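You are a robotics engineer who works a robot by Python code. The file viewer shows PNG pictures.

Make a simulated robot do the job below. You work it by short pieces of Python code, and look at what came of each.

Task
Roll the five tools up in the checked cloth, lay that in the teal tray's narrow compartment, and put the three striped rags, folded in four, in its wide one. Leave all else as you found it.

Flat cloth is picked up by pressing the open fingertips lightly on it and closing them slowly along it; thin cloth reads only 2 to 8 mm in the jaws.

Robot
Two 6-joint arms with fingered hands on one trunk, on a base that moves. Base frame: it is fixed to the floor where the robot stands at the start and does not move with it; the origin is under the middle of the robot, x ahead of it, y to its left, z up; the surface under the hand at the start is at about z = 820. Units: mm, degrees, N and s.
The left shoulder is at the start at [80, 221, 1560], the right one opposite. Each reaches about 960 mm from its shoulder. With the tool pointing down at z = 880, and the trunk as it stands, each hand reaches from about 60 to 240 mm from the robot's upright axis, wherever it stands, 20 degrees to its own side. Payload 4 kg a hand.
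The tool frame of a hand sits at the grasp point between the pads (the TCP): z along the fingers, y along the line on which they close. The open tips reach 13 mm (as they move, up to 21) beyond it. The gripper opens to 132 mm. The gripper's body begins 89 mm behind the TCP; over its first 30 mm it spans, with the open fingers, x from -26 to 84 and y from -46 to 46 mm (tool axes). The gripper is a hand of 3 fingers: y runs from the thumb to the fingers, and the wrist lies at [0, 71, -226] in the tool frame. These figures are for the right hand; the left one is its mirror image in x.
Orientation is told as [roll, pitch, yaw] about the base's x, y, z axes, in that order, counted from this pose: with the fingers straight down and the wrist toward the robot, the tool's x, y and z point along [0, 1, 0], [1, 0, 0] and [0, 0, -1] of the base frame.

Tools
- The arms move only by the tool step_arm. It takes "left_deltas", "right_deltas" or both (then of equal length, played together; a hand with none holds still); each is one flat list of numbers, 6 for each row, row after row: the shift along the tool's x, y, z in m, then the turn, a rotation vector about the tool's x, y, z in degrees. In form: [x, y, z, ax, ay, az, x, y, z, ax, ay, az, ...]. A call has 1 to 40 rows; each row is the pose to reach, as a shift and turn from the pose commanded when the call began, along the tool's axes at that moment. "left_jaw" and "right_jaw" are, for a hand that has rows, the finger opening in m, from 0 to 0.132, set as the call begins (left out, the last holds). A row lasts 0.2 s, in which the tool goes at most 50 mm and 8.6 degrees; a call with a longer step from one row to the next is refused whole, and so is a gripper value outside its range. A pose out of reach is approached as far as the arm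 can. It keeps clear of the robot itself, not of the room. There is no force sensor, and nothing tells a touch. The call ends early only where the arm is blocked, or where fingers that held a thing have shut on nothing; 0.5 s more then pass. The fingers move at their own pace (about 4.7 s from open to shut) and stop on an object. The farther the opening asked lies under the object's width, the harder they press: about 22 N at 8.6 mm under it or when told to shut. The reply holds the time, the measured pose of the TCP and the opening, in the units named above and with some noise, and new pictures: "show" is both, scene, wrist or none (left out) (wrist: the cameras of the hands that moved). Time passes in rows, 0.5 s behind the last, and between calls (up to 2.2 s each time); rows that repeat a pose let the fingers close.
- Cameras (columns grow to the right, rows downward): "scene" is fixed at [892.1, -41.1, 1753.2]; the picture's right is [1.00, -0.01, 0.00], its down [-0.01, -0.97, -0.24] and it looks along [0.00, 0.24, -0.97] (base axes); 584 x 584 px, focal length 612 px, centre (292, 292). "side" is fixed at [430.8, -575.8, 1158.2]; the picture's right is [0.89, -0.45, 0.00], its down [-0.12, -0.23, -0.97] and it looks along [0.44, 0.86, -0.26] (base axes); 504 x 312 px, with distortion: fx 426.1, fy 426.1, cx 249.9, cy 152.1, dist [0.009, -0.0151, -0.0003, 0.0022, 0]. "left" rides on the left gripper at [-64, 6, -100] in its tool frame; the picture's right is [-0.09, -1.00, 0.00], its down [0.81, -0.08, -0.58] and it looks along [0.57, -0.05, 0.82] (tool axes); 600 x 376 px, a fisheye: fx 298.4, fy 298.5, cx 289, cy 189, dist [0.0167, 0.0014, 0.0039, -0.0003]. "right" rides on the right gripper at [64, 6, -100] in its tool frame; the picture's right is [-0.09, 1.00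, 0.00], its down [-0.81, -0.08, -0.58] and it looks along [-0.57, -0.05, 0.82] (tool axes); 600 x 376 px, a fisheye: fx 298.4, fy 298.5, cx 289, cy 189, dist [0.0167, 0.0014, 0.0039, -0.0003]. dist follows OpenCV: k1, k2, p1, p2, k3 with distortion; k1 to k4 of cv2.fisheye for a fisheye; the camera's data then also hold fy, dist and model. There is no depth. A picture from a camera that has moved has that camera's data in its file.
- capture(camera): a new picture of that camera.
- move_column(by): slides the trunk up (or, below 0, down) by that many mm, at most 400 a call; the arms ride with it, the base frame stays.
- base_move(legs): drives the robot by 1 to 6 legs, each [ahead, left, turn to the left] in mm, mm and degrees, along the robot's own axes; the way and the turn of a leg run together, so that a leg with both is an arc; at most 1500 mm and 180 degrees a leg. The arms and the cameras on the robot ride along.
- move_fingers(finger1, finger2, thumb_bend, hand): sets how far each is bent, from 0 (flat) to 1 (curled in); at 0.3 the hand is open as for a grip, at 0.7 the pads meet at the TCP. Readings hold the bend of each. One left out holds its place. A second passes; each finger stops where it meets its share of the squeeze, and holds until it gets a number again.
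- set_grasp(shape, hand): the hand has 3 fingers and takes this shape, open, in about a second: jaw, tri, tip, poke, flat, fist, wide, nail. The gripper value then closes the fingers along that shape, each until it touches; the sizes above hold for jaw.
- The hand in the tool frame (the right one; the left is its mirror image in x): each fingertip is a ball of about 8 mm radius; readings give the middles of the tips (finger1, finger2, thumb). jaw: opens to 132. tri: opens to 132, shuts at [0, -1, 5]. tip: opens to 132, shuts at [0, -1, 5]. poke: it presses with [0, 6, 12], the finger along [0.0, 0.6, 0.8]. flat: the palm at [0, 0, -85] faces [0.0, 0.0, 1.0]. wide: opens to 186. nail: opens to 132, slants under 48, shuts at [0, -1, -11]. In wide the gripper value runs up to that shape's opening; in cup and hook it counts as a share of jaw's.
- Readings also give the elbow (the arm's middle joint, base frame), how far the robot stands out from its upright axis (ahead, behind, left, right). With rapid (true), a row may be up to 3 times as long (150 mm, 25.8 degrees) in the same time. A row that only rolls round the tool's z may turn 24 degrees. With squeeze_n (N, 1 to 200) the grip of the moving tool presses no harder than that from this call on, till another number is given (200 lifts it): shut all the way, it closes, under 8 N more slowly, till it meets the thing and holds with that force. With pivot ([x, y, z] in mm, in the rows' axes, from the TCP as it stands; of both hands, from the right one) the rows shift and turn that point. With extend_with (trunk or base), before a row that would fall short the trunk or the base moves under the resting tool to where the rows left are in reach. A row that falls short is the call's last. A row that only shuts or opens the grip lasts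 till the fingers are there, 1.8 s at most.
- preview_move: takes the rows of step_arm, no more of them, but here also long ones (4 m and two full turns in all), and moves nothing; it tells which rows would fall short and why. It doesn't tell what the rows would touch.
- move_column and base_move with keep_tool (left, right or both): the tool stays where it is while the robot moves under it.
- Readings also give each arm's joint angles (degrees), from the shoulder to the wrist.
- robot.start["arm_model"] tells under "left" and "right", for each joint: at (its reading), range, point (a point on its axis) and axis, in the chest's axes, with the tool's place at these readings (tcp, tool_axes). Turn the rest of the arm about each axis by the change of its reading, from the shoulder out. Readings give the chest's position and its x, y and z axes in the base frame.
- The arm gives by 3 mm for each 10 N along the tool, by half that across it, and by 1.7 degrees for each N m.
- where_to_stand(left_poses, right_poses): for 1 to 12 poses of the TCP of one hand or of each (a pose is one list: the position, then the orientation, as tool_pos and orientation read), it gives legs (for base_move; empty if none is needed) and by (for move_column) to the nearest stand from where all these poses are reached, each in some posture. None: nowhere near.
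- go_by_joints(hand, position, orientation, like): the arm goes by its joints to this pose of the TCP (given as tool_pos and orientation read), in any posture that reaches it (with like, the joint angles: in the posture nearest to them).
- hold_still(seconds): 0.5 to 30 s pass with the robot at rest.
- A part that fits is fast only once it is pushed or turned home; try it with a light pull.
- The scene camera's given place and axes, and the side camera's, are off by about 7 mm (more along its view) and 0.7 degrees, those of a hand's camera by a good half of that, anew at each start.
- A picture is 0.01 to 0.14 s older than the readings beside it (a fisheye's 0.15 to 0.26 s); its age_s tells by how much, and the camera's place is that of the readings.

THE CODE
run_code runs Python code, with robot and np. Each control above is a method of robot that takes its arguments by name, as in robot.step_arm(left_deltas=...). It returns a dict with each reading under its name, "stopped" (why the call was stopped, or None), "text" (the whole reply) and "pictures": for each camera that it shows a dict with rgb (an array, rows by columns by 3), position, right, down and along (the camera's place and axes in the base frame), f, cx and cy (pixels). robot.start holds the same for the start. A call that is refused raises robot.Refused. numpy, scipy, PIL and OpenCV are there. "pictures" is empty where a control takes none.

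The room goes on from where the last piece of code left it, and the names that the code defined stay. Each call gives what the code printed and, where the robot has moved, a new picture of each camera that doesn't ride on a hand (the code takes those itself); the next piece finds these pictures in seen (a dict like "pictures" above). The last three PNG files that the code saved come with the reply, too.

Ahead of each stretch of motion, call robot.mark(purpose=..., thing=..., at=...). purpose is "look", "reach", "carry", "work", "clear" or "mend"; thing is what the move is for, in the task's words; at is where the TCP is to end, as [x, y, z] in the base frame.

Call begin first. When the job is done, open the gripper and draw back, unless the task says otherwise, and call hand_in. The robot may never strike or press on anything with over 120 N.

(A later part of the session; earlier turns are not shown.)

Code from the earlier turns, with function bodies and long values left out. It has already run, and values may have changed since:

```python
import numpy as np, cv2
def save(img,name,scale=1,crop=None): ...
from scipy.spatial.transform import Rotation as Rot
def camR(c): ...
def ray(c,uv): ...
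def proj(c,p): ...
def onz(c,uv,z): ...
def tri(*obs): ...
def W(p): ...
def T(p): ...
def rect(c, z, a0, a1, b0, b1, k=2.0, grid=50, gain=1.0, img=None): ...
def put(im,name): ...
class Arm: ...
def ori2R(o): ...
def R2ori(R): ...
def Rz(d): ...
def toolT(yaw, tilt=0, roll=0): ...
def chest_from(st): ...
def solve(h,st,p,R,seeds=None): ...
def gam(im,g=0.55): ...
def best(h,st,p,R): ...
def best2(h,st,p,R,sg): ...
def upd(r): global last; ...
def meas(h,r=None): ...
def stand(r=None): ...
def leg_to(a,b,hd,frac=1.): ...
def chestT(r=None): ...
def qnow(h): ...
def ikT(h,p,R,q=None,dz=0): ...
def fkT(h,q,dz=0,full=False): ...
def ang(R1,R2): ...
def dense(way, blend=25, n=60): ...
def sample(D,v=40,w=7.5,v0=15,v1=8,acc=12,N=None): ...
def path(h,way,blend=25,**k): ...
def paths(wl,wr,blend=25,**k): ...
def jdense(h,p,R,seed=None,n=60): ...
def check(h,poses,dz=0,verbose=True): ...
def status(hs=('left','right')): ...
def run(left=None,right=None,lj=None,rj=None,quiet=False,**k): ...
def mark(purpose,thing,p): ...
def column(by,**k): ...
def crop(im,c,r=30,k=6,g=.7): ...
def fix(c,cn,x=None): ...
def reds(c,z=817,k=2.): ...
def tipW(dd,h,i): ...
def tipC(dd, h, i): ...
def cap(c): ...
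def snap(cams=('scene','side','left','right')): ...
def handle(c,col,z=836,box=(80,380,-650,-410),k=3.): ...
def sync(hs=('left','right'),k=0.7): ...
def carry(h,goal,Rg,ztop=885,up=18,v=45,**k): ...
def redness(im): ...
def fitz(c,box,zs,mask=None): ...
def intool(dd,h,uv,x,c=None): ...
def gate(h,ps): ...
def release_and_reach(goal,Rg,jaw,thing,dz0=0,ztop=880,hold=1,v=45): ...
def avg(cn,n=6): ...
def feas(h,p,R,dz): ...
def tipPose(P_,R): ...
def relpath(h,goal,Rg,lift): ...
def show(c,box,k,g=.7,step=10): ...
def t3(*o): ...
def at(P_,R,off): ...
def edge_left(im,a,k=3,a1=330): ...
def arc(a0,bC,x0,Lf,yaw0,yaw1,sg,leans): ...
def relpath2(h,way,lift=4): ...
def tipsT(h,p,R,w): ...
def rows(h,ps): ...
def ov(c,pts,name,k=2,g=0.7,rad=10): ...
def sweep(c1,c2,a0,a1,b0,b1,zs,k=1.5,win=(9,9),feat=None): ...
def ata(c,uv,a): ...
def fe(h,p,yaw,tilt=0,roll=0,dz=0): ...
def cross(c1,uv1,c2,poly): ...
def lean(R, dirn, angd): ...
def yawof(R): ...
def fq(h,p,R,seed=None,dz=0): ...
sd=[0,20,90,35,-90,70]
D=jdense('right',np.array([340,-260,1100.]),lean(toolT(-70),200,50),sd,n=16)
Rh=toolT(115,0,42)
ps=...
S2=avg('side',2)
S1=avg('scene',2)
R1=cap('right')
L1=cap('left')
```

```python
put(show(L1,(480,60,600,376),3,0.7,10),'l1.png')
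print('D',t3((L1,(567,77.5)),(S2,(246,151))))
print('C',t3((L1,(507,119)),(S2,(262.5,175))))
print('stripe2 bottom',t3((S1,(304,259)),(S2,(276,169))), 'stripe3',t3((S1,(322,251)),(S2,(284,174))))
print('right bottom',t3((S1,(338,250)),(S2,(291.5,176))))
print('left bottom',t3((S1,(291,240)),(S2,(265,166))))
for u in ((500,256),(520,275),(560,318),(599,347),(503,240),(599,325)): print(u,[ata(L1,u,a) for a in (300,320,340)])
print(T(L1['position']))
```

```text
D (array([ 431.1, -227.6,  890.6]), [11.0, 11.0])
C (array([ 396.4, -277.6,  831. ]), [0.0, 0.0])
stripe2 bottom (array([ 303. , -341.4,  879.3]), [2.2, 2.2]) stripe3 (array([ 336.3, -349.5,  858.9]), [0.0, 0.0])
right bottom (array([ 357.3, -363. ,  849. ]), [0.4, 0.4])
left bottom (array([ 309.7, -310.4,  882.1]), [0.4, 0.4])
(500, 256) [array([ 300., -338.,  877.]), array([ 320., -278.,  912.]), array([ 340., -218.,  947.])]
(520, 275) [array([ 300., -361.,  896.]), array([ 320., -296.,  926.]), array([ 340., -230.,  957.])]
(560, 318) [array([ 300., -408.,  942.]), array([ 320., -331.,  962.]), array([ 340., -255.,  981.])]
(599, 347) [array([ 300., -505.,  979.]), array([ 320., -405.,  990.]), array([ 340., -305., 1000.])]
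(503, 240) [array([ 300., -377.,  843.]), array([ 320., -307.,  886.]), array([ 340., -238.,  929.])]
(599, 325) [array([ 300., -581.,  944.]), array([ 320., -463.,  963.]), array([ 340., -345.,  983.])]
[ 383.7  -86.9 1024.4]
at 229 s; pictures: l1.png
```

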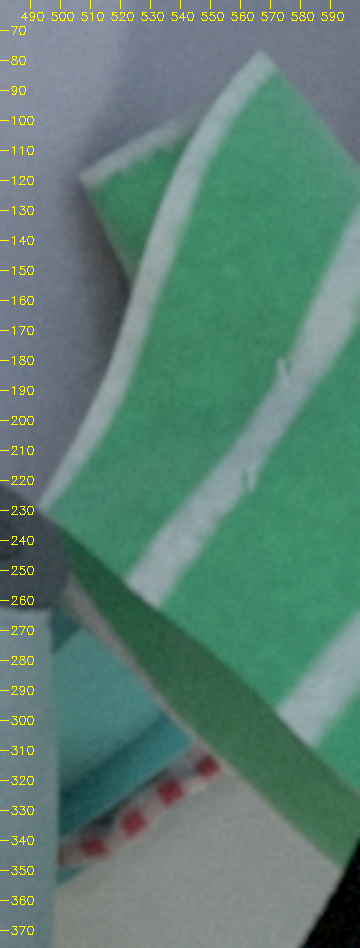

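```python
def rayT(c,uv):
    o=T(np.array(c['position'])); 
    for z in (o[2]-100,o[2]+100):
        p=T(np.array(onz(c,uv,z)).reshape(-1)); u=np.array(proj(c,W(np.array([p])))).reshape(-1)
        d=p-o; d/=np.linalg.norm(d)
        if np.dot(W(o+d)-W(o),c['along'])>0 and np.linalg.norm(u-np.array(uv))<1: return o,d
    return o,d
def pj(c,P_): return np.array(proj(c,W(np.array([P_],float)))).reshape(-1)
A_=np.array([379,-289,1091.])
for uv in ((567,77.5),(493,230),(500,250),(599,347)):
    o,d_=rayT(L1,uv); print(uv)
    for s in (180,200,220,240,260,280):
        P_=o+d_*s; print('  ',P_.round(0),'S2',pj(S2,P_).round(0),'S1',pj(S1,P_).round(0),'dist A %.0f'%np.linalg.norm(P_-A_))
```

```text
(567, 77.5)
   [ 430. -219.  911.] S2 [245. 140.] S1 [306. 138.] dist A 200
   [ 436. -234.  899.] S2 [251. 145.] S1 [316. 146.] dist A 208
   [ 441. -248.  886.] S2 [257. 149.] S1 [325. 154.] dist A 218
   [ 446. -263.  874.] S2 [263. 154.] S1 [333. 162.] dist A 229
   [ 451. -278.  861.] S2 [269. 158.] S1 [342. 170.] dist A 241
   [ 456. -292.  848.] S2 [275. 163.] S1 [350. 177.] dist A 255
(493, 230)
   [ 341. -230.  925.] S2 [237. 142.] S1 [268. 178.] dist A 180
   [ 336. -246.  914.] S2 [243. 148.] S1 [273. 191.] dist A 187
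   [ 331. -262.  903.] S2 [248. 153.] S1 [279. 203.] dist A 196
   [ 326. -278.  892.] S2 [254. 159.] S1 [284. 216.] dist A 207
   [ 322. -294.  880.] S2 [260. 165.] S1 [289. 228.] dist A 218
   [ 317. -310.  869.] S2 [266. 170.] S1 [295. 240.] dist A 231
(500, 250)
   [ 336. -235.  935.] S2 [238. 139.] S1 [268. 180.] dist A 171
   [ 331. -252.  925.] S2 [244. 144.] S1 [273. 193.] dist A 177
   [ 326. -268.  915.] S2 [250. 149.] S1 [279. 206.] dist A 185
   [ 320. -285.  905.] S2 [256. 154.] S1 [284. 218.] dist A 195
   [ 315. -301.  895.] S2 [262. 160.] S1 [290. 231.] dist A 207
   [ 310. -318.  885.] S2 [268. 165.] S1 [295. 243.] dist A 220
(599, 347)
   [ 349. -262. 1005.] S2 [251. 110.] S1 [287. 165.] dist A 95
   [ 345. -282. 1003.] S2 [258. 111.] S1 [295. 177.] dist A 95
   [ 341. -301. 1001.] S2 [266. 113.] S1 [303. 190.] dist A 99
   [ 337. -321.  999.] S2 [273. 114.] S1 [312. 203.] dist A 106
   [ 333. -340.  997.] S2 [281. 116.] S1 [320. 215.] dist A 117
   [ 329. -360.  994.] S2 [289. 118.] S1 [329. 228.] dist A 130
at 229 s; pictures: none, as the robot has not moved
```

```python
for p in ((285,-135,918),(335,-128,935),(250,-135,918),(300,-128,935)):
    print('L',p,[fe('left',p,y,0,l) for y in (97,110) for l in (-15,-25,-35)])
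for p in ((235,-185,1108),(200,-185,1108),(200,-130,1045),(190,-90,1030)):
    print('R',p,[fe('right',p,y,0,l) for y in (100,115) for l in (42,50,58)])
for p in ((385,-110,1045),(375,-200,930),(375,-90,845)):
    print('L',p,[fe('left',p,y,0,l) for y in (90,100) for l in (0,15,25)])
```

```text
L (285, -135, 918) ['76/-97/137', '64/-98/139', '50/-99/139', '81/-91/148', '72/-93/149', '62/-93/150']
L (335, -128, 935) ['64/-95/133', '49/-96/133', '22/-93/128', '70/-90/144', '60/-91/145', '45/-91/144']
L (250, -135, 918) ['84/-98/140', '74/-100/143', '63/-102/144', '89/-93/151', '81/-94/153', '72/-95/154']
L (300, -128, 935) ['74/-98/137', '62/-100/138', '47/-100/138', '80/-92/147', '71/-94/149', '60/-95/150']
R (235, -185, 1108) ['137/-110/-102', '140/-103/-94', '141/-94/-85', '140/-105/-110', '143/-97/-103', '145/-86/-95']
R (200, -185, 1108) ['142/-113/-103', '145/-105/-94', '147/-96/-85!', '146/-108/-111', '147/-99/-103!', '147/-88/-95!']
R (200, -130, 1045) ['135/-108/-88', '137/-101/-79', '138/-93/-70', '139/-100/-97', '141/-90/-89', '142/-80/-81']
R (190, -90, 1030) ['131/-110/-82', '133/-103/-74', '133/-96/-64', '137/-100/-92', '138/-92/-83', '139/-82/-74']
L (385, -110, 1045) ['72/-102/126', '87/-98/120', '95/-92/116', '75/-99/134', '89/-94/128', '96/-89/124']
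L (375, -200, 930) ['54/-83/120', '72/-78/118', '79/-72/115', '59/-79/130', '73/-74/128', '79/-69/126']
L (375, -90, 845) ['60/-84/110', '76/-77/106', '83/-70/102', '64/-80/119', '78/-72/116', '84/-65/114']
at 229 s; pictures: none, as the robot has not moved
```

```python
mark('reach','the green striped rag',(295,-136,920))
Rh=toolT(113,0,45); RL=toolT(97,0,-20)
pr=path('right',[(np.array([320,-250,1108.]),toolT(114,0,43)),(np.array([242,-188,1106.]),Rh)],blend=40,v=22,v0=8,v1=3,acc=3.5)
pl=path('left',[(np.array([362,-134,932.]),RL)],v=15,w=4,v0=8,v1=4,acc=5)
gate('right',pr); gate('left',pl)
r=run(left=pl,right=pr,lj=46)
```

```text
right rows 13 min margin 7 err 0.0 q end [ -19.   14.  140.  -34. -103. -106.] elbow min 116 j6 -103..-91
left rows 8 min margin 23 err 0.0 q end [-16.  54.  44.  44. -92. 129.] elbow min 44 j6 -92..-88
left pos [ 362.7 -133.8  931.7] err [ 0.7  0.2 -0.3] ang err 0.5 w 45.8 tips [[-12.1, 29.8, 4.4], [11.5, 30.7, 4.7], [0.0, -32.0, 4.7]] q [-16.  53.  47.  43. -92. 130.]
right pos [ 243.1 -187.9 1105.5] err [ 1.1  0.1 -0.5] ang err 0.4 w 0.0 tips [[11.9, 5.0, 5.8], [-12.1, 1.0, 4.0], [-0.3, -5.6, 3.7]] q [ -19.   14.  141.  -34. -103. -107.]
t 231.5 stopped None chest z 1326.1
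wall 8
at 232 s; pictures: scene, side
```

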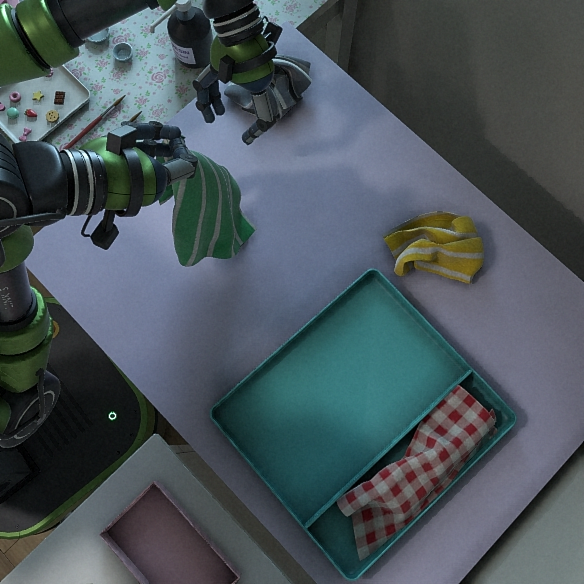

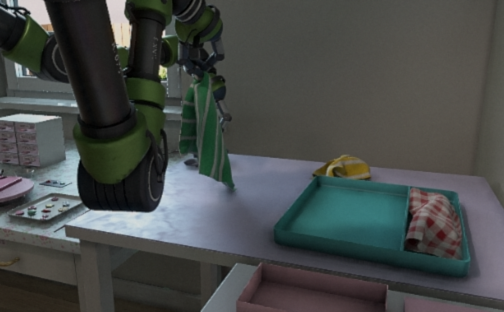

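```python
S2=avg('side',2); S1=avg('scene',2); L1=avg('left',2)
put(np.hstack([show(S2,(150,60,270,195),6,0.7,10),cv2.resize(show(S1,(150,110,290,280),5,0.7,10),(667,810))]),'g3.png')
ov(L1,[],'l1.png')
```

```text
at 233 s; pictures: g3.png, l1.png
```

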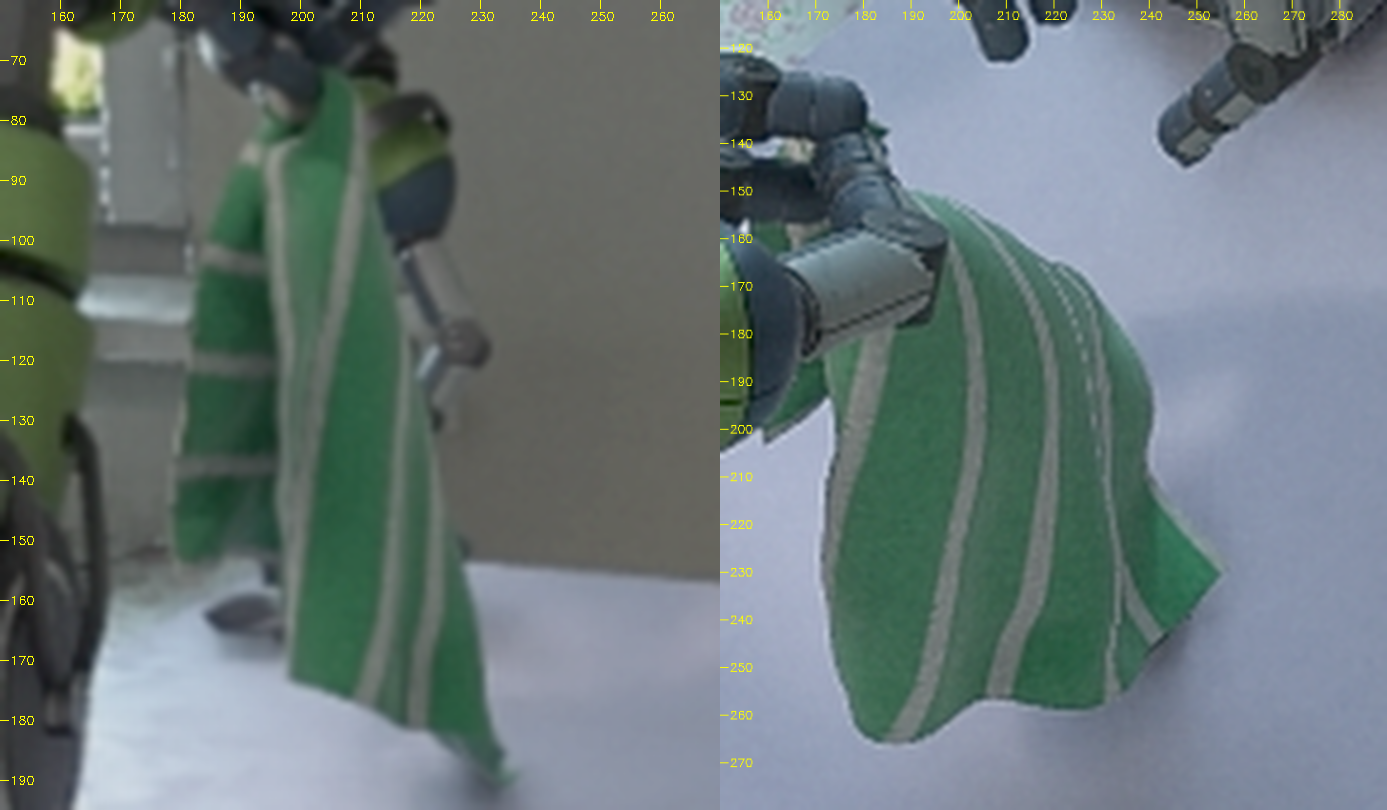

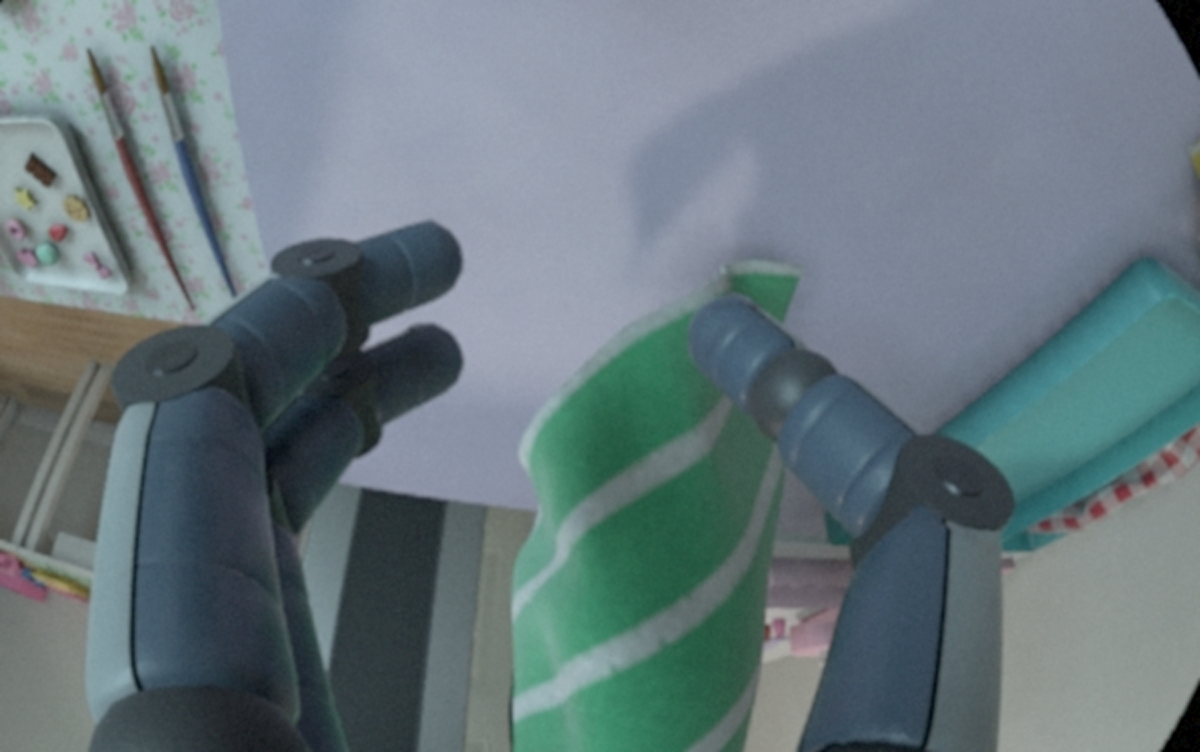

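```python
R1=avg('right',2); ov(R1,[],'r1.png')
put(show(S2,(170,110,240,195),11,0.7,5),'g3.png')
print('C',t3((S1,(255.5,230)),(S2,(235,190)),(L1,(400,134))))
for uv in ((159,202.5),(172,230),(186,265)):
    o,d_=rayT(S1,uv); print(uv)
    for z in (880,895,910,925,940):
        P_=o+d_*(z-o[2])/d_[2]; print('  ',P_.round(0),'S2',pj(S2,P_).round(0),'L1',pj(L1,P_).round(0),'dist A %.0f'%np.linalg.norm(P_-[246,-187,1102]))
for uv in ((260,228),(300,175),(330,157),(362,137)):
    o,d_=rayT(L1,uv); print(uv)
    for s in (190,210,230,250,270):
        P_=o+d_*s; print('  ',P_.round(0),'S2',pj(S2,P_).round(0),'S1',pj(S1,P_).round(0),'dist A %.0f'%np.linalg.norm(P_-[246,-187,1102]))
```

```text
C (array([ 295.9, -243.6,  820.1]), [0.6, 2.2, 2.3])
(159, 202.5)
   [ 210. -129.  880.] S2 [174. 171.] L1 [250. 225.] dist A 232
   [ 208. -136.  895.] S2 [176. 165.] L1 [256. 242.] dist A 217
   [ 206. -143.  910.] S2 [178. 159.] L1 [262. 259.] dist A 201
   [ 204. -150.  925.] S2 [180. 153.] L1 [268. 277.] dist A 186
   [ 203. -156.  940.] S2 [182. 147.] L1 [275. 295.] dist A 170
(172, 230)
   [ 195. -175.  880.] S2 [190. 175.] L1 [296. 238.] dist A 228
   [ 193. -181.  895.] S2 [191. 169.] L1 [301. 254.] dist A 214
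   [ 192. -187.  910.] S2 [193. 163.] L1 [307. 269.] dist A 200
   [ 190. -193.  925.] S2 [195. 156.] L1 [313. 285.] dist A 186
   [ 189. -199.  940.] S2 [198. 150.] L1 [319. 302.] dist A 172
(186, 265)
   [ 174. -230.  880.] S2 [208. 181.] L1 [341. 251.] dist A 237
   [ 172. -235.  895.] S2 [210. 174.] L1 [346. 265.] dist A 225
   [ 171. -240.  910.] S2 [212. 167.] L1 [351. 279.] dist A 213
   [ 170. -245.  925.] S2 [214. 161.] L1 [355. 293.] dist A 201
   [ 169. -250.  940.] S2 [216. 154.] L1 [360. 308.] dist A 190
(260, 228)
   [ 282. -133.  918.] S2 [190. 147.] S1 [192. 161.] dist A 195
   [ 264. -134.  909.] S2 [187. 153.] S1 [185. 173.] dist A 201
   [ 247. -136.  900.] S2 [184. 158.] S1 [178. 184.] dist A 208
   [ 229. -137.  891.] S2 [181. 164.] S1 [171. 195.] dist A 217
   [ 211. -139.  882.] S2 [178. 170.] S1 [164. 205.] dist A 228
(300, 175)
   [ 304. -153.  889.] S2 [202. 158.] S1 [216. 170.] dist A 224
   [ 289. -157.  877.] S2 [201. 164.] S1 [211. 181.] dist A 231
   [ 273. -160.  864.] S2 [199. 171.] S1 [206. 193.] dist A 241
   [ 258. -164.  852.] S2 [198. 178.] S1 [201. 204.] dist A 251
   [ 242. -168.  840.] S2 [197. 185.] S1 [196. 215.] dist A 263
(330, 157)
   [ 316. -170.  880.] S2 [210. 160.] S1 [230. 174.] dist A 233
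   [ 302. -175.  867.] S2 [210. 167.] S1 [226. 186.] dist A 242
   [ 288. -180.  854.] S2 [210. 174.] S1 [223. 198.] dist A 251
   [ 274. -186.  841.] S2 [210. 182.] S1 [219. 209.] dist A 262
   [ 260. -191.  828.] S2 [209. 189.] S1 [216. 221.] dist A 274
(362, 137)
   [ 332. -186.  873.] S2 [219. 162.] S1 [245. 177.] dist A 245
   [ 319. -194.  859.] S2 [220. 169.] S1 [243. 189.] dist A 254
   [ 307. -201.  845.] S2 [221. 177.] S1 [241. 201.] dist A 264
   [ 294. -208.  831.] S2 [222. 184.] S1 [239. 213.] dist A 276
   [ 282. -215.  818.] S2 [222. 192.] S1 [237. 224.] dist A 288
at 233 s; pictures: r1.png, g3.png
```

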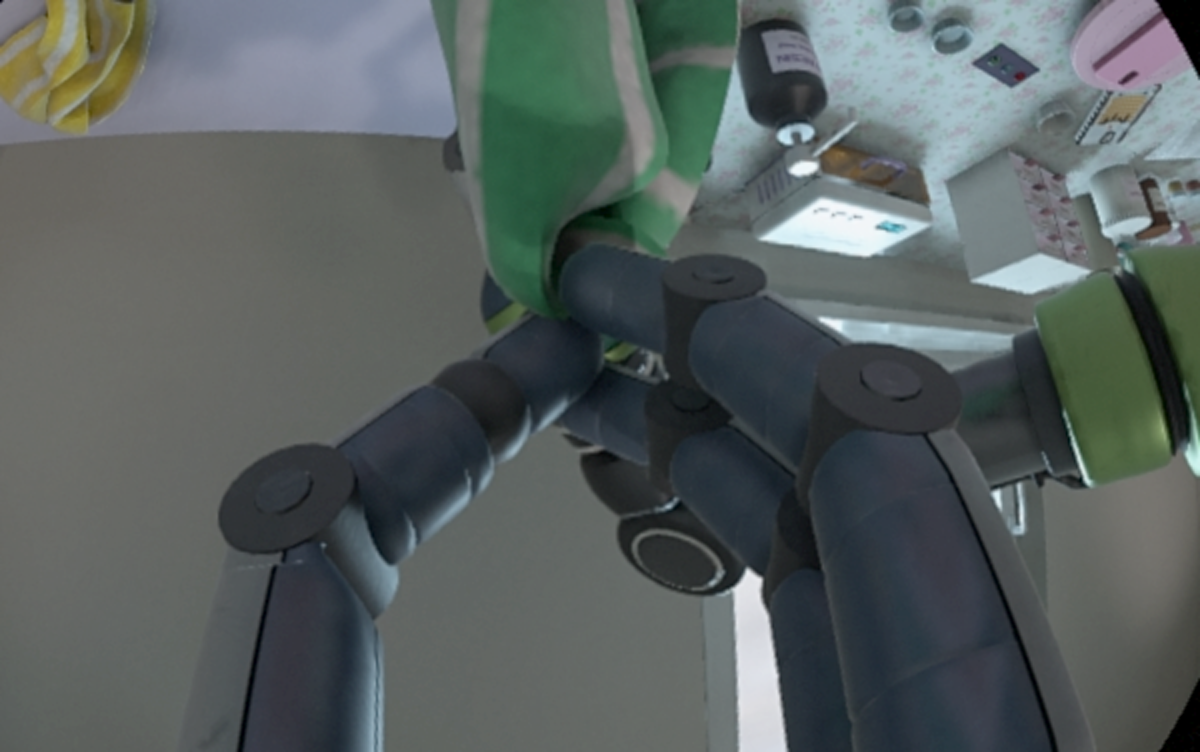

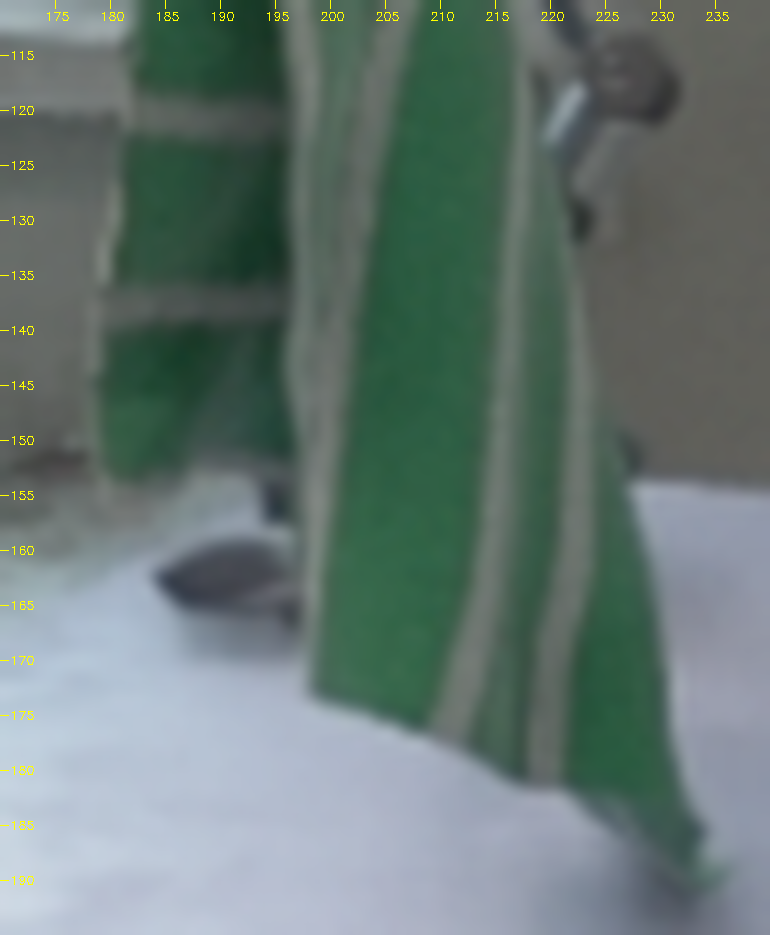

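```python
for p in ((243,-246,1105),(200,-250,1060),(140,-252,990),(90,-255,935),(60,-255,900),(70,-255,880)):
    print('R',p,[fe('right',p,y,0,l) for y in (78,88) for l in (35,45,55)])
for p in ((225,-170,836),(250,-150,836)):
    print('L',p,[fe('left',p,y,0,0) for y in (100,115,130)])
```

```text
R (243, -246, 1105) ['128/-115/-100!', '132/-114/-91', '134/-105/-80', '131/-115/-105!', '136/-109/-96', '139/-100/-85']
R (200, -250, 1060) ['134/-115/-95!', '137/-112/-85', '139/-104/-73', '137/-115/-100!', '141/-106/-90', '143/-96/-78']
R (140, -252, 990) ['139/-115/-82!', '140/-109/-70', '140/-102/-57', '142/-109/-88', '144/-99/-75', '144/-90/-62']
R (90, -255, 935) ['140/-113/-69', '140/-106/-56', '138/-101/-42', '143/-103/-75', '143/-94/-61', '141/-87/-46']
R (60, -255, 900) ['139/-110/-60', '138/-106/-46', '135/-103/-32', '142/-100/-66', '141/-93/-51', '138/-88/-35']
R (70, -255, 880) ['136/-108/-57', '134/-103/-44', '131/-100/-30', '138/-97/-64', '137/-90/-49', '134/-85/-34']
L (225, -170, 836) ['89/-79/136', '92/-74/151', '93/-71/168']
L (250, -150, 836) ['87/-80/133', '90/-74/148', '91/-71/164']
at 233 s; pictures: none, as the robot has not moved
```

```python
mark('work','the green striped rag',(65,-258,895))
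Rd=toolT(80,0,47)
pr=path('right',[(np.array([232,-240,1098.]),toolT(86,0,48)),(np.array([185,-250,1062.]),Rd),(np.array([140,-254,1005.]),Rd)],blend=25,v=17,w=6,v0=6,v1=8,acc=4)
gate('right',pr)
r=run(right=pr)
S2=cap('side'); S1=cap('scene'); L1=cap('left')
put(np.hstack([show(S2,(150,95,270,230),6,0.7,10),cv2.resize(show(S1,(130,160,290,330),5,0.7,10),(762,810))]),'g3.png')
ov(L1,[],'l1.png')
```

```text
right rows 15 min margin 4 err 0.0 q end [ -30.  -10.  143.  -63. -107.  -72.] elbow min 139 j6 -110..-103
right pos [ 140.7 -254.1 1005. ] err [ 0.7 -0.1  0. ] ang err 0.3 w 0.0 tips [[11.9, 5.0, 5.8], [-12.1, 1.0, 4.0], [-0.3, -5.6, 3.7]] q [ -30.  -10.  144.  -63. -107.  -72.]
t 236.7 stopped None chest z 1326.1
wall 9
at 237 s; pictures: scene, side, g3.png, l1.png
```

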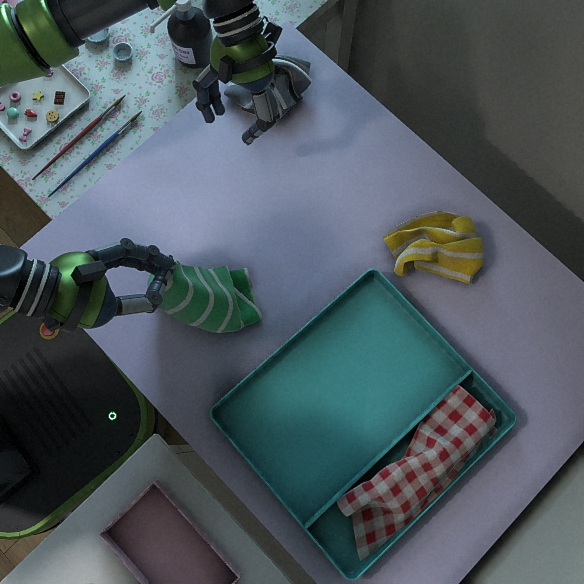

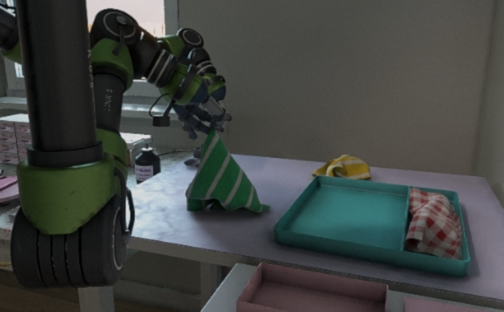

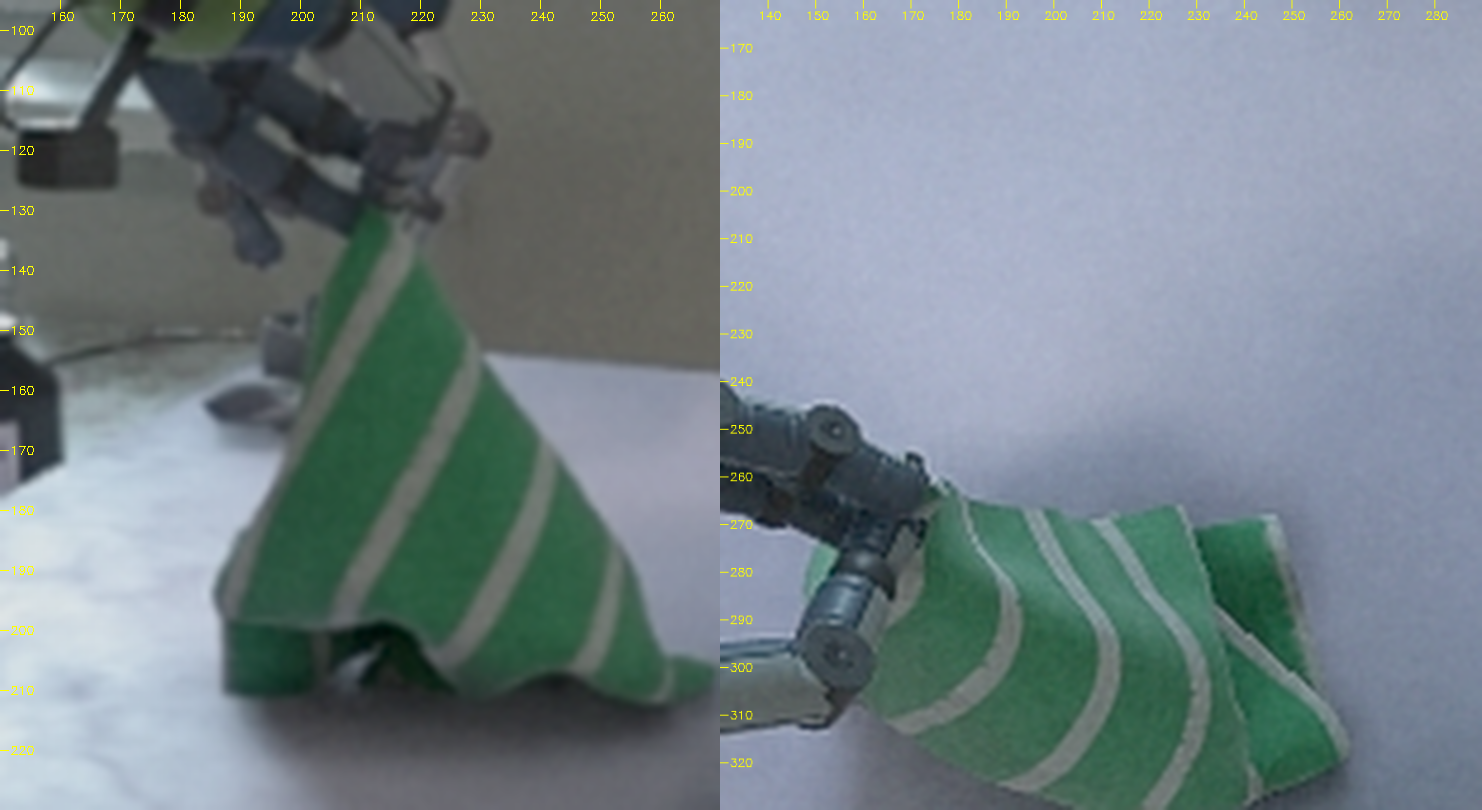

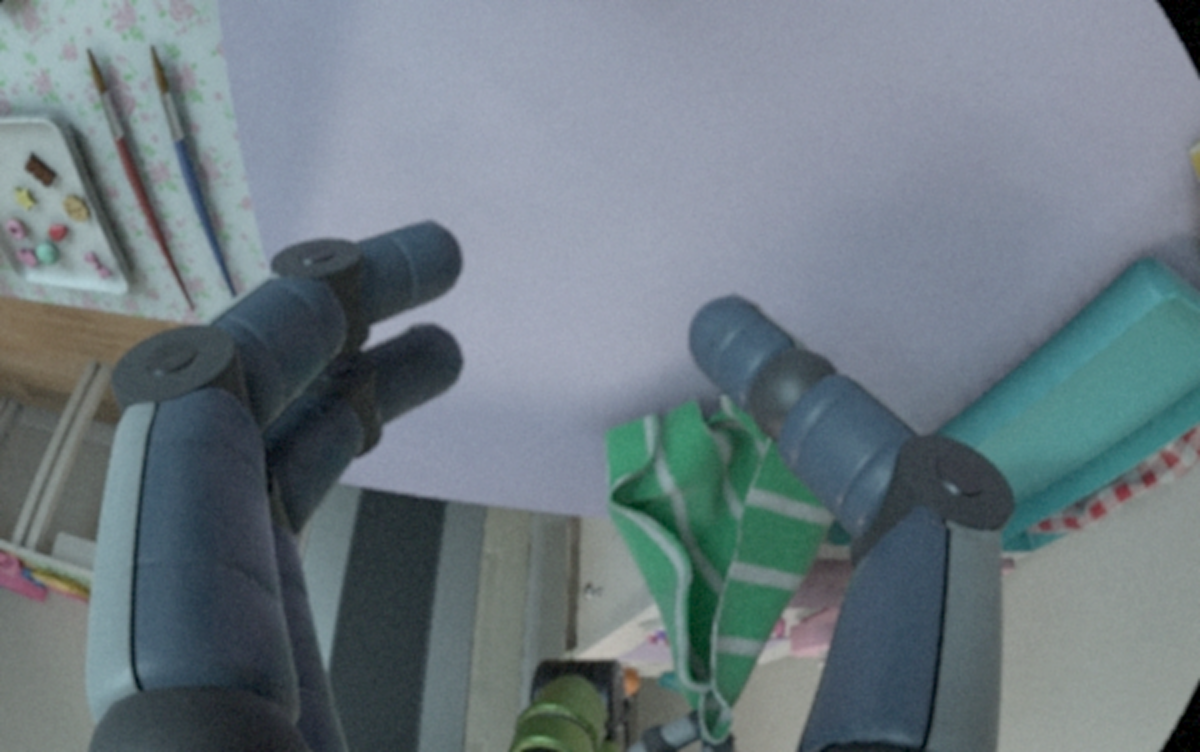

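```python
S2=avg('side',3); S1=avg('scene',4); L1=avg('left',4)
put(show(L1,(290,180,430,376),5,0.7,10),'l1.png')
put(show(S1,(140,245,275,345),8,0.7,10),'s1.png')
for uv in ((226,266),(246,268),(210,269),(195,267),(241,325),(262,318)):
    o,d_=rayT(S1,uv); print(uv)
    for z in (822,840,860,880,900,930):
        P_=o+d_*(z-o[2])/d_[2]; print('  ',P_.round(0),'S2',pj(S2,P_).round(0),'L1',pj(L1,P_).round(0),'dist A %.0f'%np.linalg.norm(P_-[144,-254,1001]))
```

```text
(226, 266)
   [ 221. -255.  822.] S2 [229. 200.] L1 [375. 186.] dist A 195
   [ 219. -261.  840.] S2 [230. 193.] L1 [381. 201.] dist A 178
   [ 217. -266.  860.] S2 [232. 185.] L1 [387. 220.] dist A 159
   [ 214. -272.  880.] S2 [234. 177.] L1 [394. 239.] dist A 141
   [ 212. -278.  900.] S2 [236. 169.] L1 [400. 259.] dist A 124
   [ 208. -286.  930.] S2 [239. 156.] L1 [409. 289.] dist A 101
(246, 268)
   [ 241. -279.  822.] S2 [242. 199.] L1 [403. 178.] dist A 205
   [ 239. -284.  840.] S2 [244. 192.] L1 [409. 194.] dist A 189
   [ 236. -289.  860.] S2 [245. 184.] L1 [416. 213.] dist A 172
   [ 233. -295.  880.] S2 [247. 176.] L1 [422. 233.] dist A 156
   [ 230. -300.  900.] S2 [249. 167.] L1 [428. 253.] dist A 140
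   [ 226. -308.  930.] S2 [252. 154.] L1 [437. 283.] dist A 121
(210, 269)
   [ 200. -242.  822.] S2 [219. 203.] L1 [356. 195.] dist A 188
   [ 198. -247.  840.] S2 [221. 196.] L1 [361. 210.] dist A 170
   [ 196. -253.  860.] S2 [223. 187.] L1 [368. 228.] dist A 150
   [ 195. -259.  880.] S2 [225. 179.] L1 [374. 246.] dist A 131
   [ 193. -265.  900.] S2 [227. 171.] L1 [380. 265.] dist A 113
   [ 190. -274.  930.] S2 [231. 157.] L1 [389. 294.] dist A 87
(195, 267)
   [ 186. -223.  822.] S2 [208. 204.] L1 [336. 199.] dist A 186
   [ 184. -229.  840.] S2 [210. 197.] L1 [341. 214.] dist A 168
   [ 183. -235.  860.] S2 [213. 189.] L1 [347. 232.] dist A 147
   [ 181. -242.  880.] S2 [215. 180.] L1 [354. 250.] dist A 127
   [ 179. -248.  900.] S2 [217. 171.] L1 [360. 268.] dist A 107
   [ 177. -258.  930.] S2 [221. 158.] L1 [369. 297.] dist A 78
(241, 325)
   [ 174. -340.  822.] S2 [258. 213.] L1 [417. 216.] dist A 201
   [ 173. -343.  840.] S2 [260. 205.] L1 [421. 229.] dist A 186
   [ 172. -347.  860.] S2 [262. 197.] L1 [426. 244.] dist A 171
   [ 170. -351.  880.] S2 [263. 187.] L1 [431. 259.] dist A 157
   [ 169. -355.  900.] S2 [265. 178.] L1 [435. 275.] dist A 145
   [ 167. -361.  930.] S2 [268. 164.] L1 [441. 299.] dist A 130
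(262, 318)
   [ 205. -354.  822.] S2 [270. 209.] L1 [439. 205.] dist A 214
   [ 203. -357.  840.] S2 [271. 201.] L1 [443. 218.] dist A 200
   [ 201. -361.  860.] S2 [272. 193.] L1 [448. 234.] dist A 186
   [ 199. -365.  880.] S2 [274. 184.] L1 [453. 250.] dist A 173
   [ 197. -368.  900.] S2 [276. 175.] L1 [457. 267.] dist A 161
   [ 194. -374.  930.] S2 [278. 161.] L1 [464. 292.] dist A 148
at 237 s; pictures: l1.png, s1.png
```

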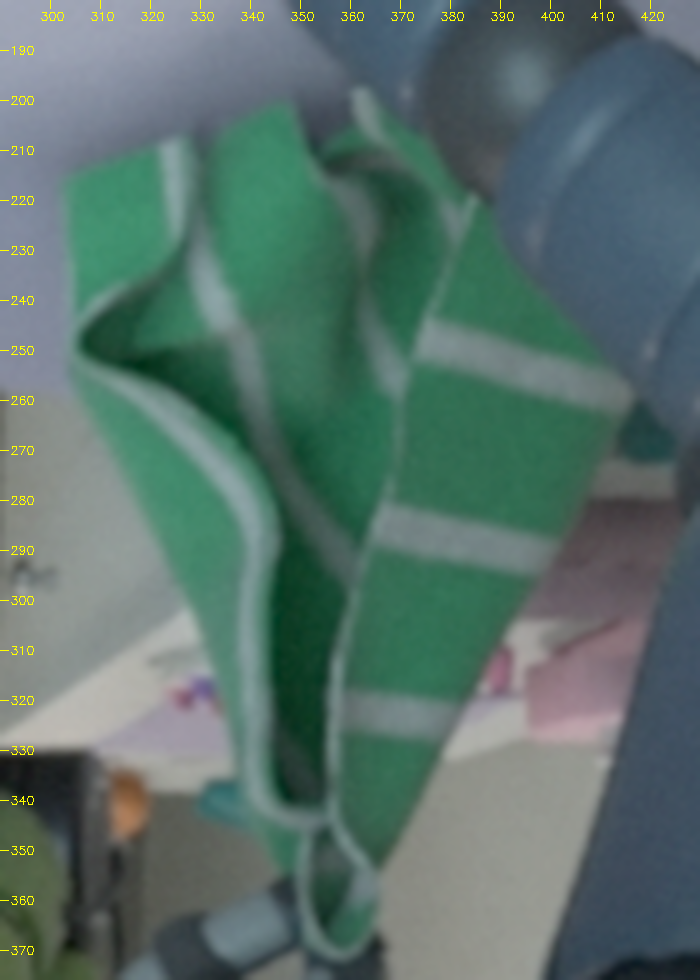

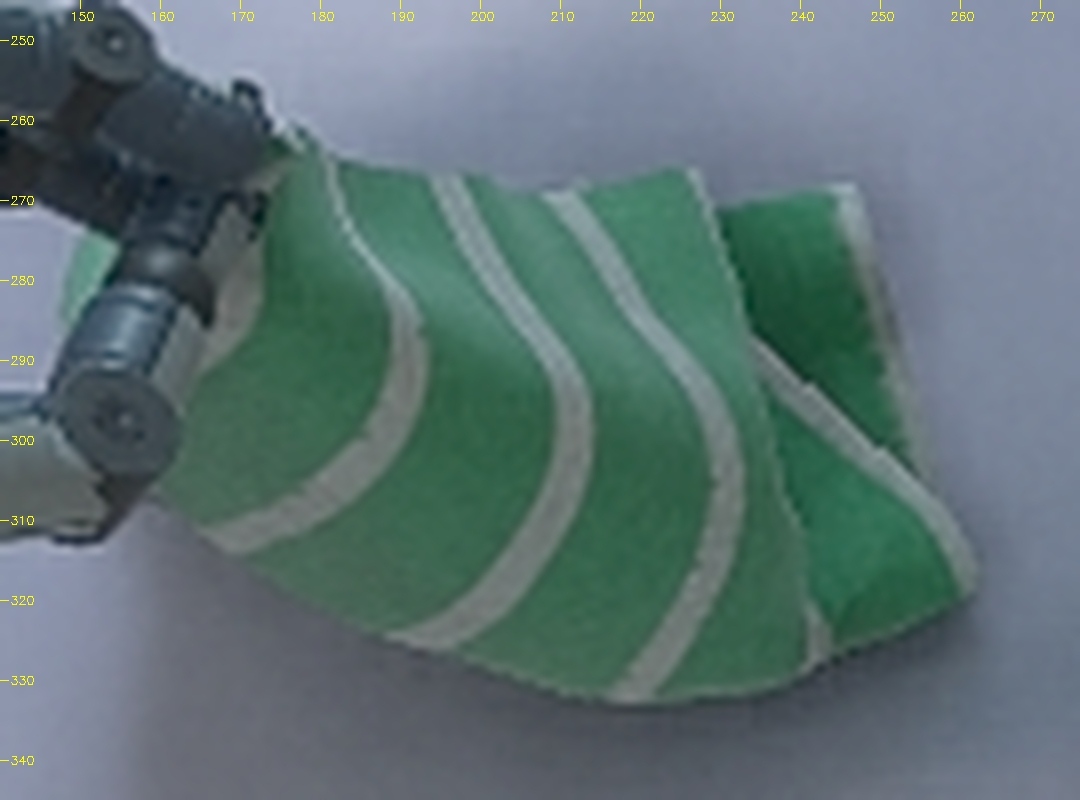

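```python
E=[t3((S1,s),(L1,l)) for s,l in (((180.5,264),(357,322)),((195.5,267),(365,285)),((210.5,269),(374,248)),((226.5,266),(385,219)))]
for e in E: print(e)
print([np.linalg.norm(E[i+1][0]-E[i][0]).round(1) for i in range(3)])
put(show(S2,(180,170,280,225),10,0.6,5),'g3.png')
put(rect(S1,824,130,280,-380,-220,6,20,2.0),'s1.png')
R1=avg('right',2); ov(R1,[],'r1.png')
```

```text
(array([ 163.6, -248.6,  954.1]), [0.2, 0.2])
(array([ 178.1, -253.7,  917.5]), [0.5, 0.5])
(array([ 194.5, -259.7,  882.1]), [0.6, 0.6])
(array([ 216.7, -265.3,  858.5]), [1.3, 1.3])
[np.float64(39.6), np.float64(39.6), np.float64(32.8)]
at 237 s; pictures: g3.png, s1.png, r1.png
```

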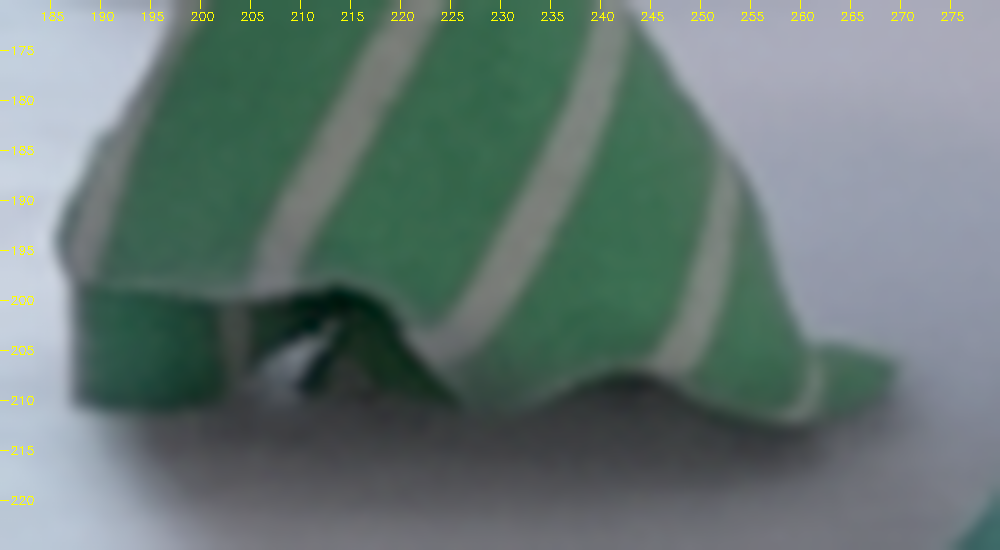

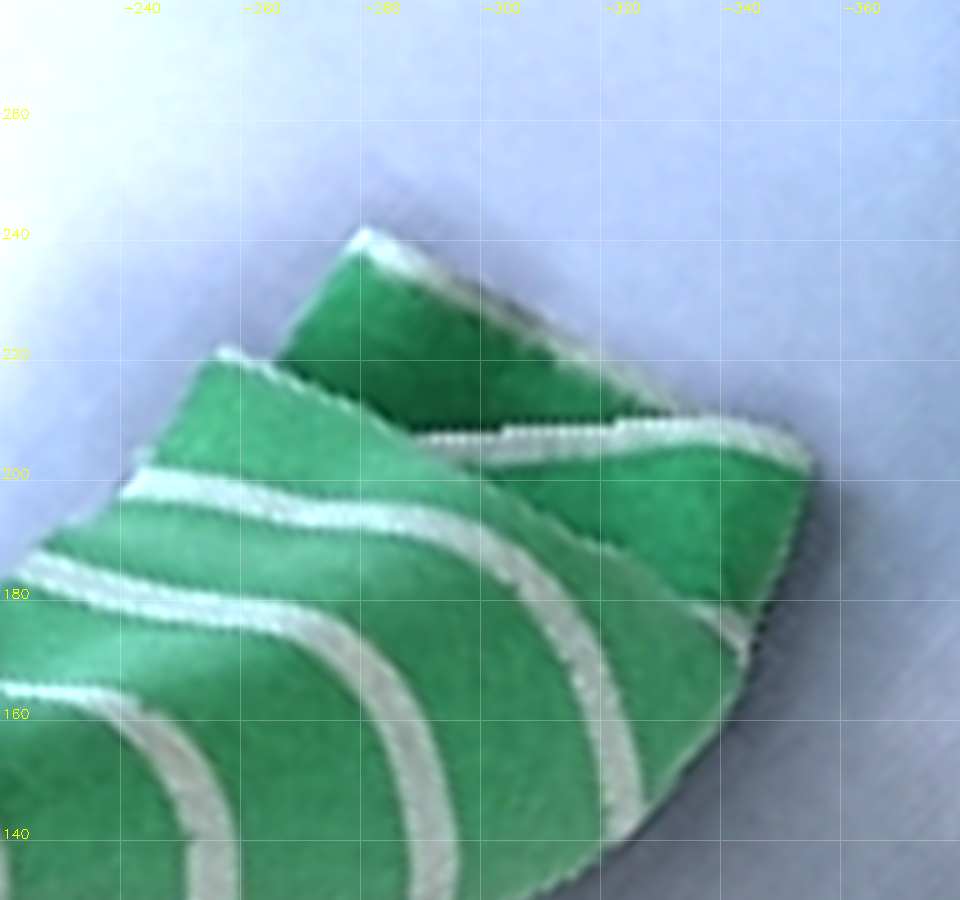

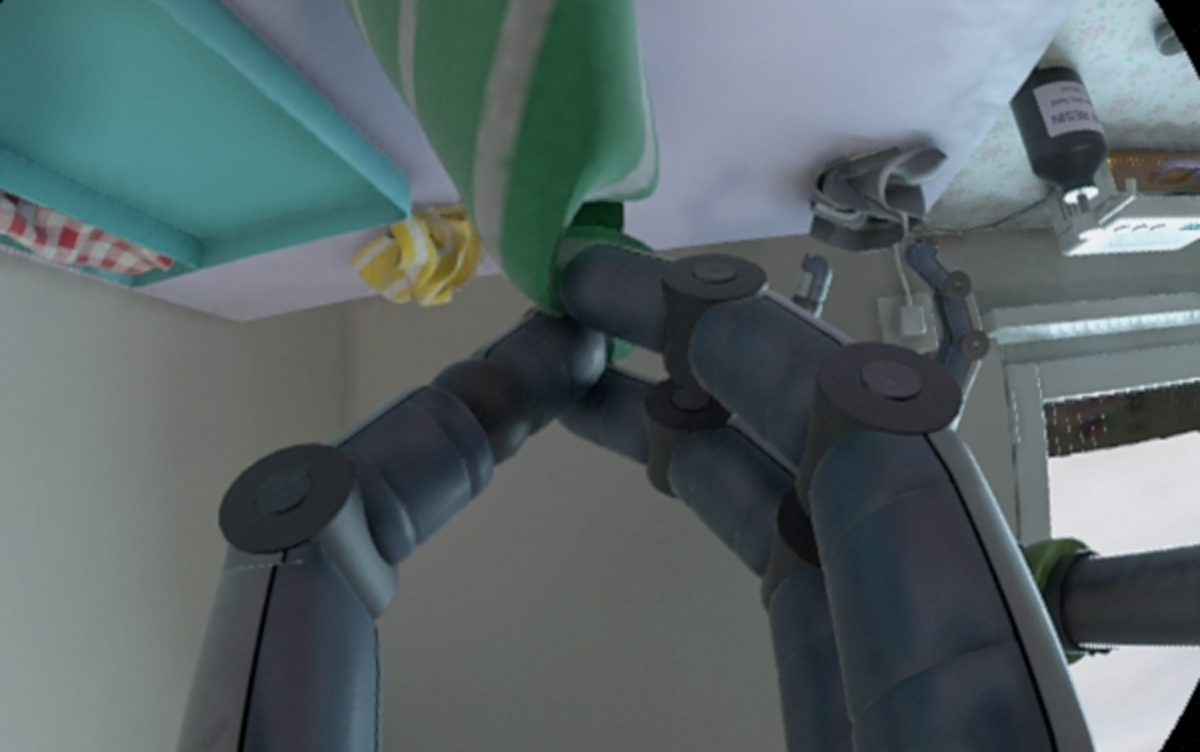

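```python
mark('reach','the green striped rag',(235,-240,885))
RL=toolT(120,0,-20)
pr=path('right',[(np.array([158,-243,1070.]),toolT(80,0,48))],v=13,v0=5,v1=3,acc=3)
pl=path('left',[(np.array([305,-185,912.]),RL)],v=15,w=5,v0=8,v1=4,acc=5)
gate('right',pr); gate('left',pl)
r=run(left=pl,right=pr)
S2=cap('side'); S1=cap('scene'); L1=cap('left')
put(np.hstack([show(S2,(160,85,280,220),6,0.7,10),cv2.resize(show(S1,(130,160,290,330),5,0.7,10),(762,810))]),'g3.png')
ov(L1,[],'l1.png')
```

```text
right rows 9 min margin 1 err 0.0 q end [ -31.    2.  146.  -68. -113.  -85.] elbow min 144 j6 -113..-107
left rows 8 min margin 15 err 0.0 q end [-22.  38.  71.  35. -82. 157.] elbow min 47 j6 -91..-82
left pos [ 306.2 -184.8  911.9] err [ 1.2  0.2 -0.1] ang err 0.2 w 45.8 tips [[-12.1, 29.8, 4.4], [11.5, 30.7, 4.7], [0.0, -32.0, 4.7]] q [-22.  37.  72.  35. -82. 158.]
right pos [ 158.9 -242.7 1069.5] err [ 0.9  0.3 -0.5] ang err 0.4 w 0.0 tips [[11.9, 5.0, 5.8], [-12.1, 1.0, 4.0], [-0.3, -5.6, 3.7]] q [ -31.    2.  146.  -68. -113.  -85.]
t 239.4 stopped None chest z 1326.1
wall 8
at 240 s; pictures: scene, side, g3.png, l1.png
```

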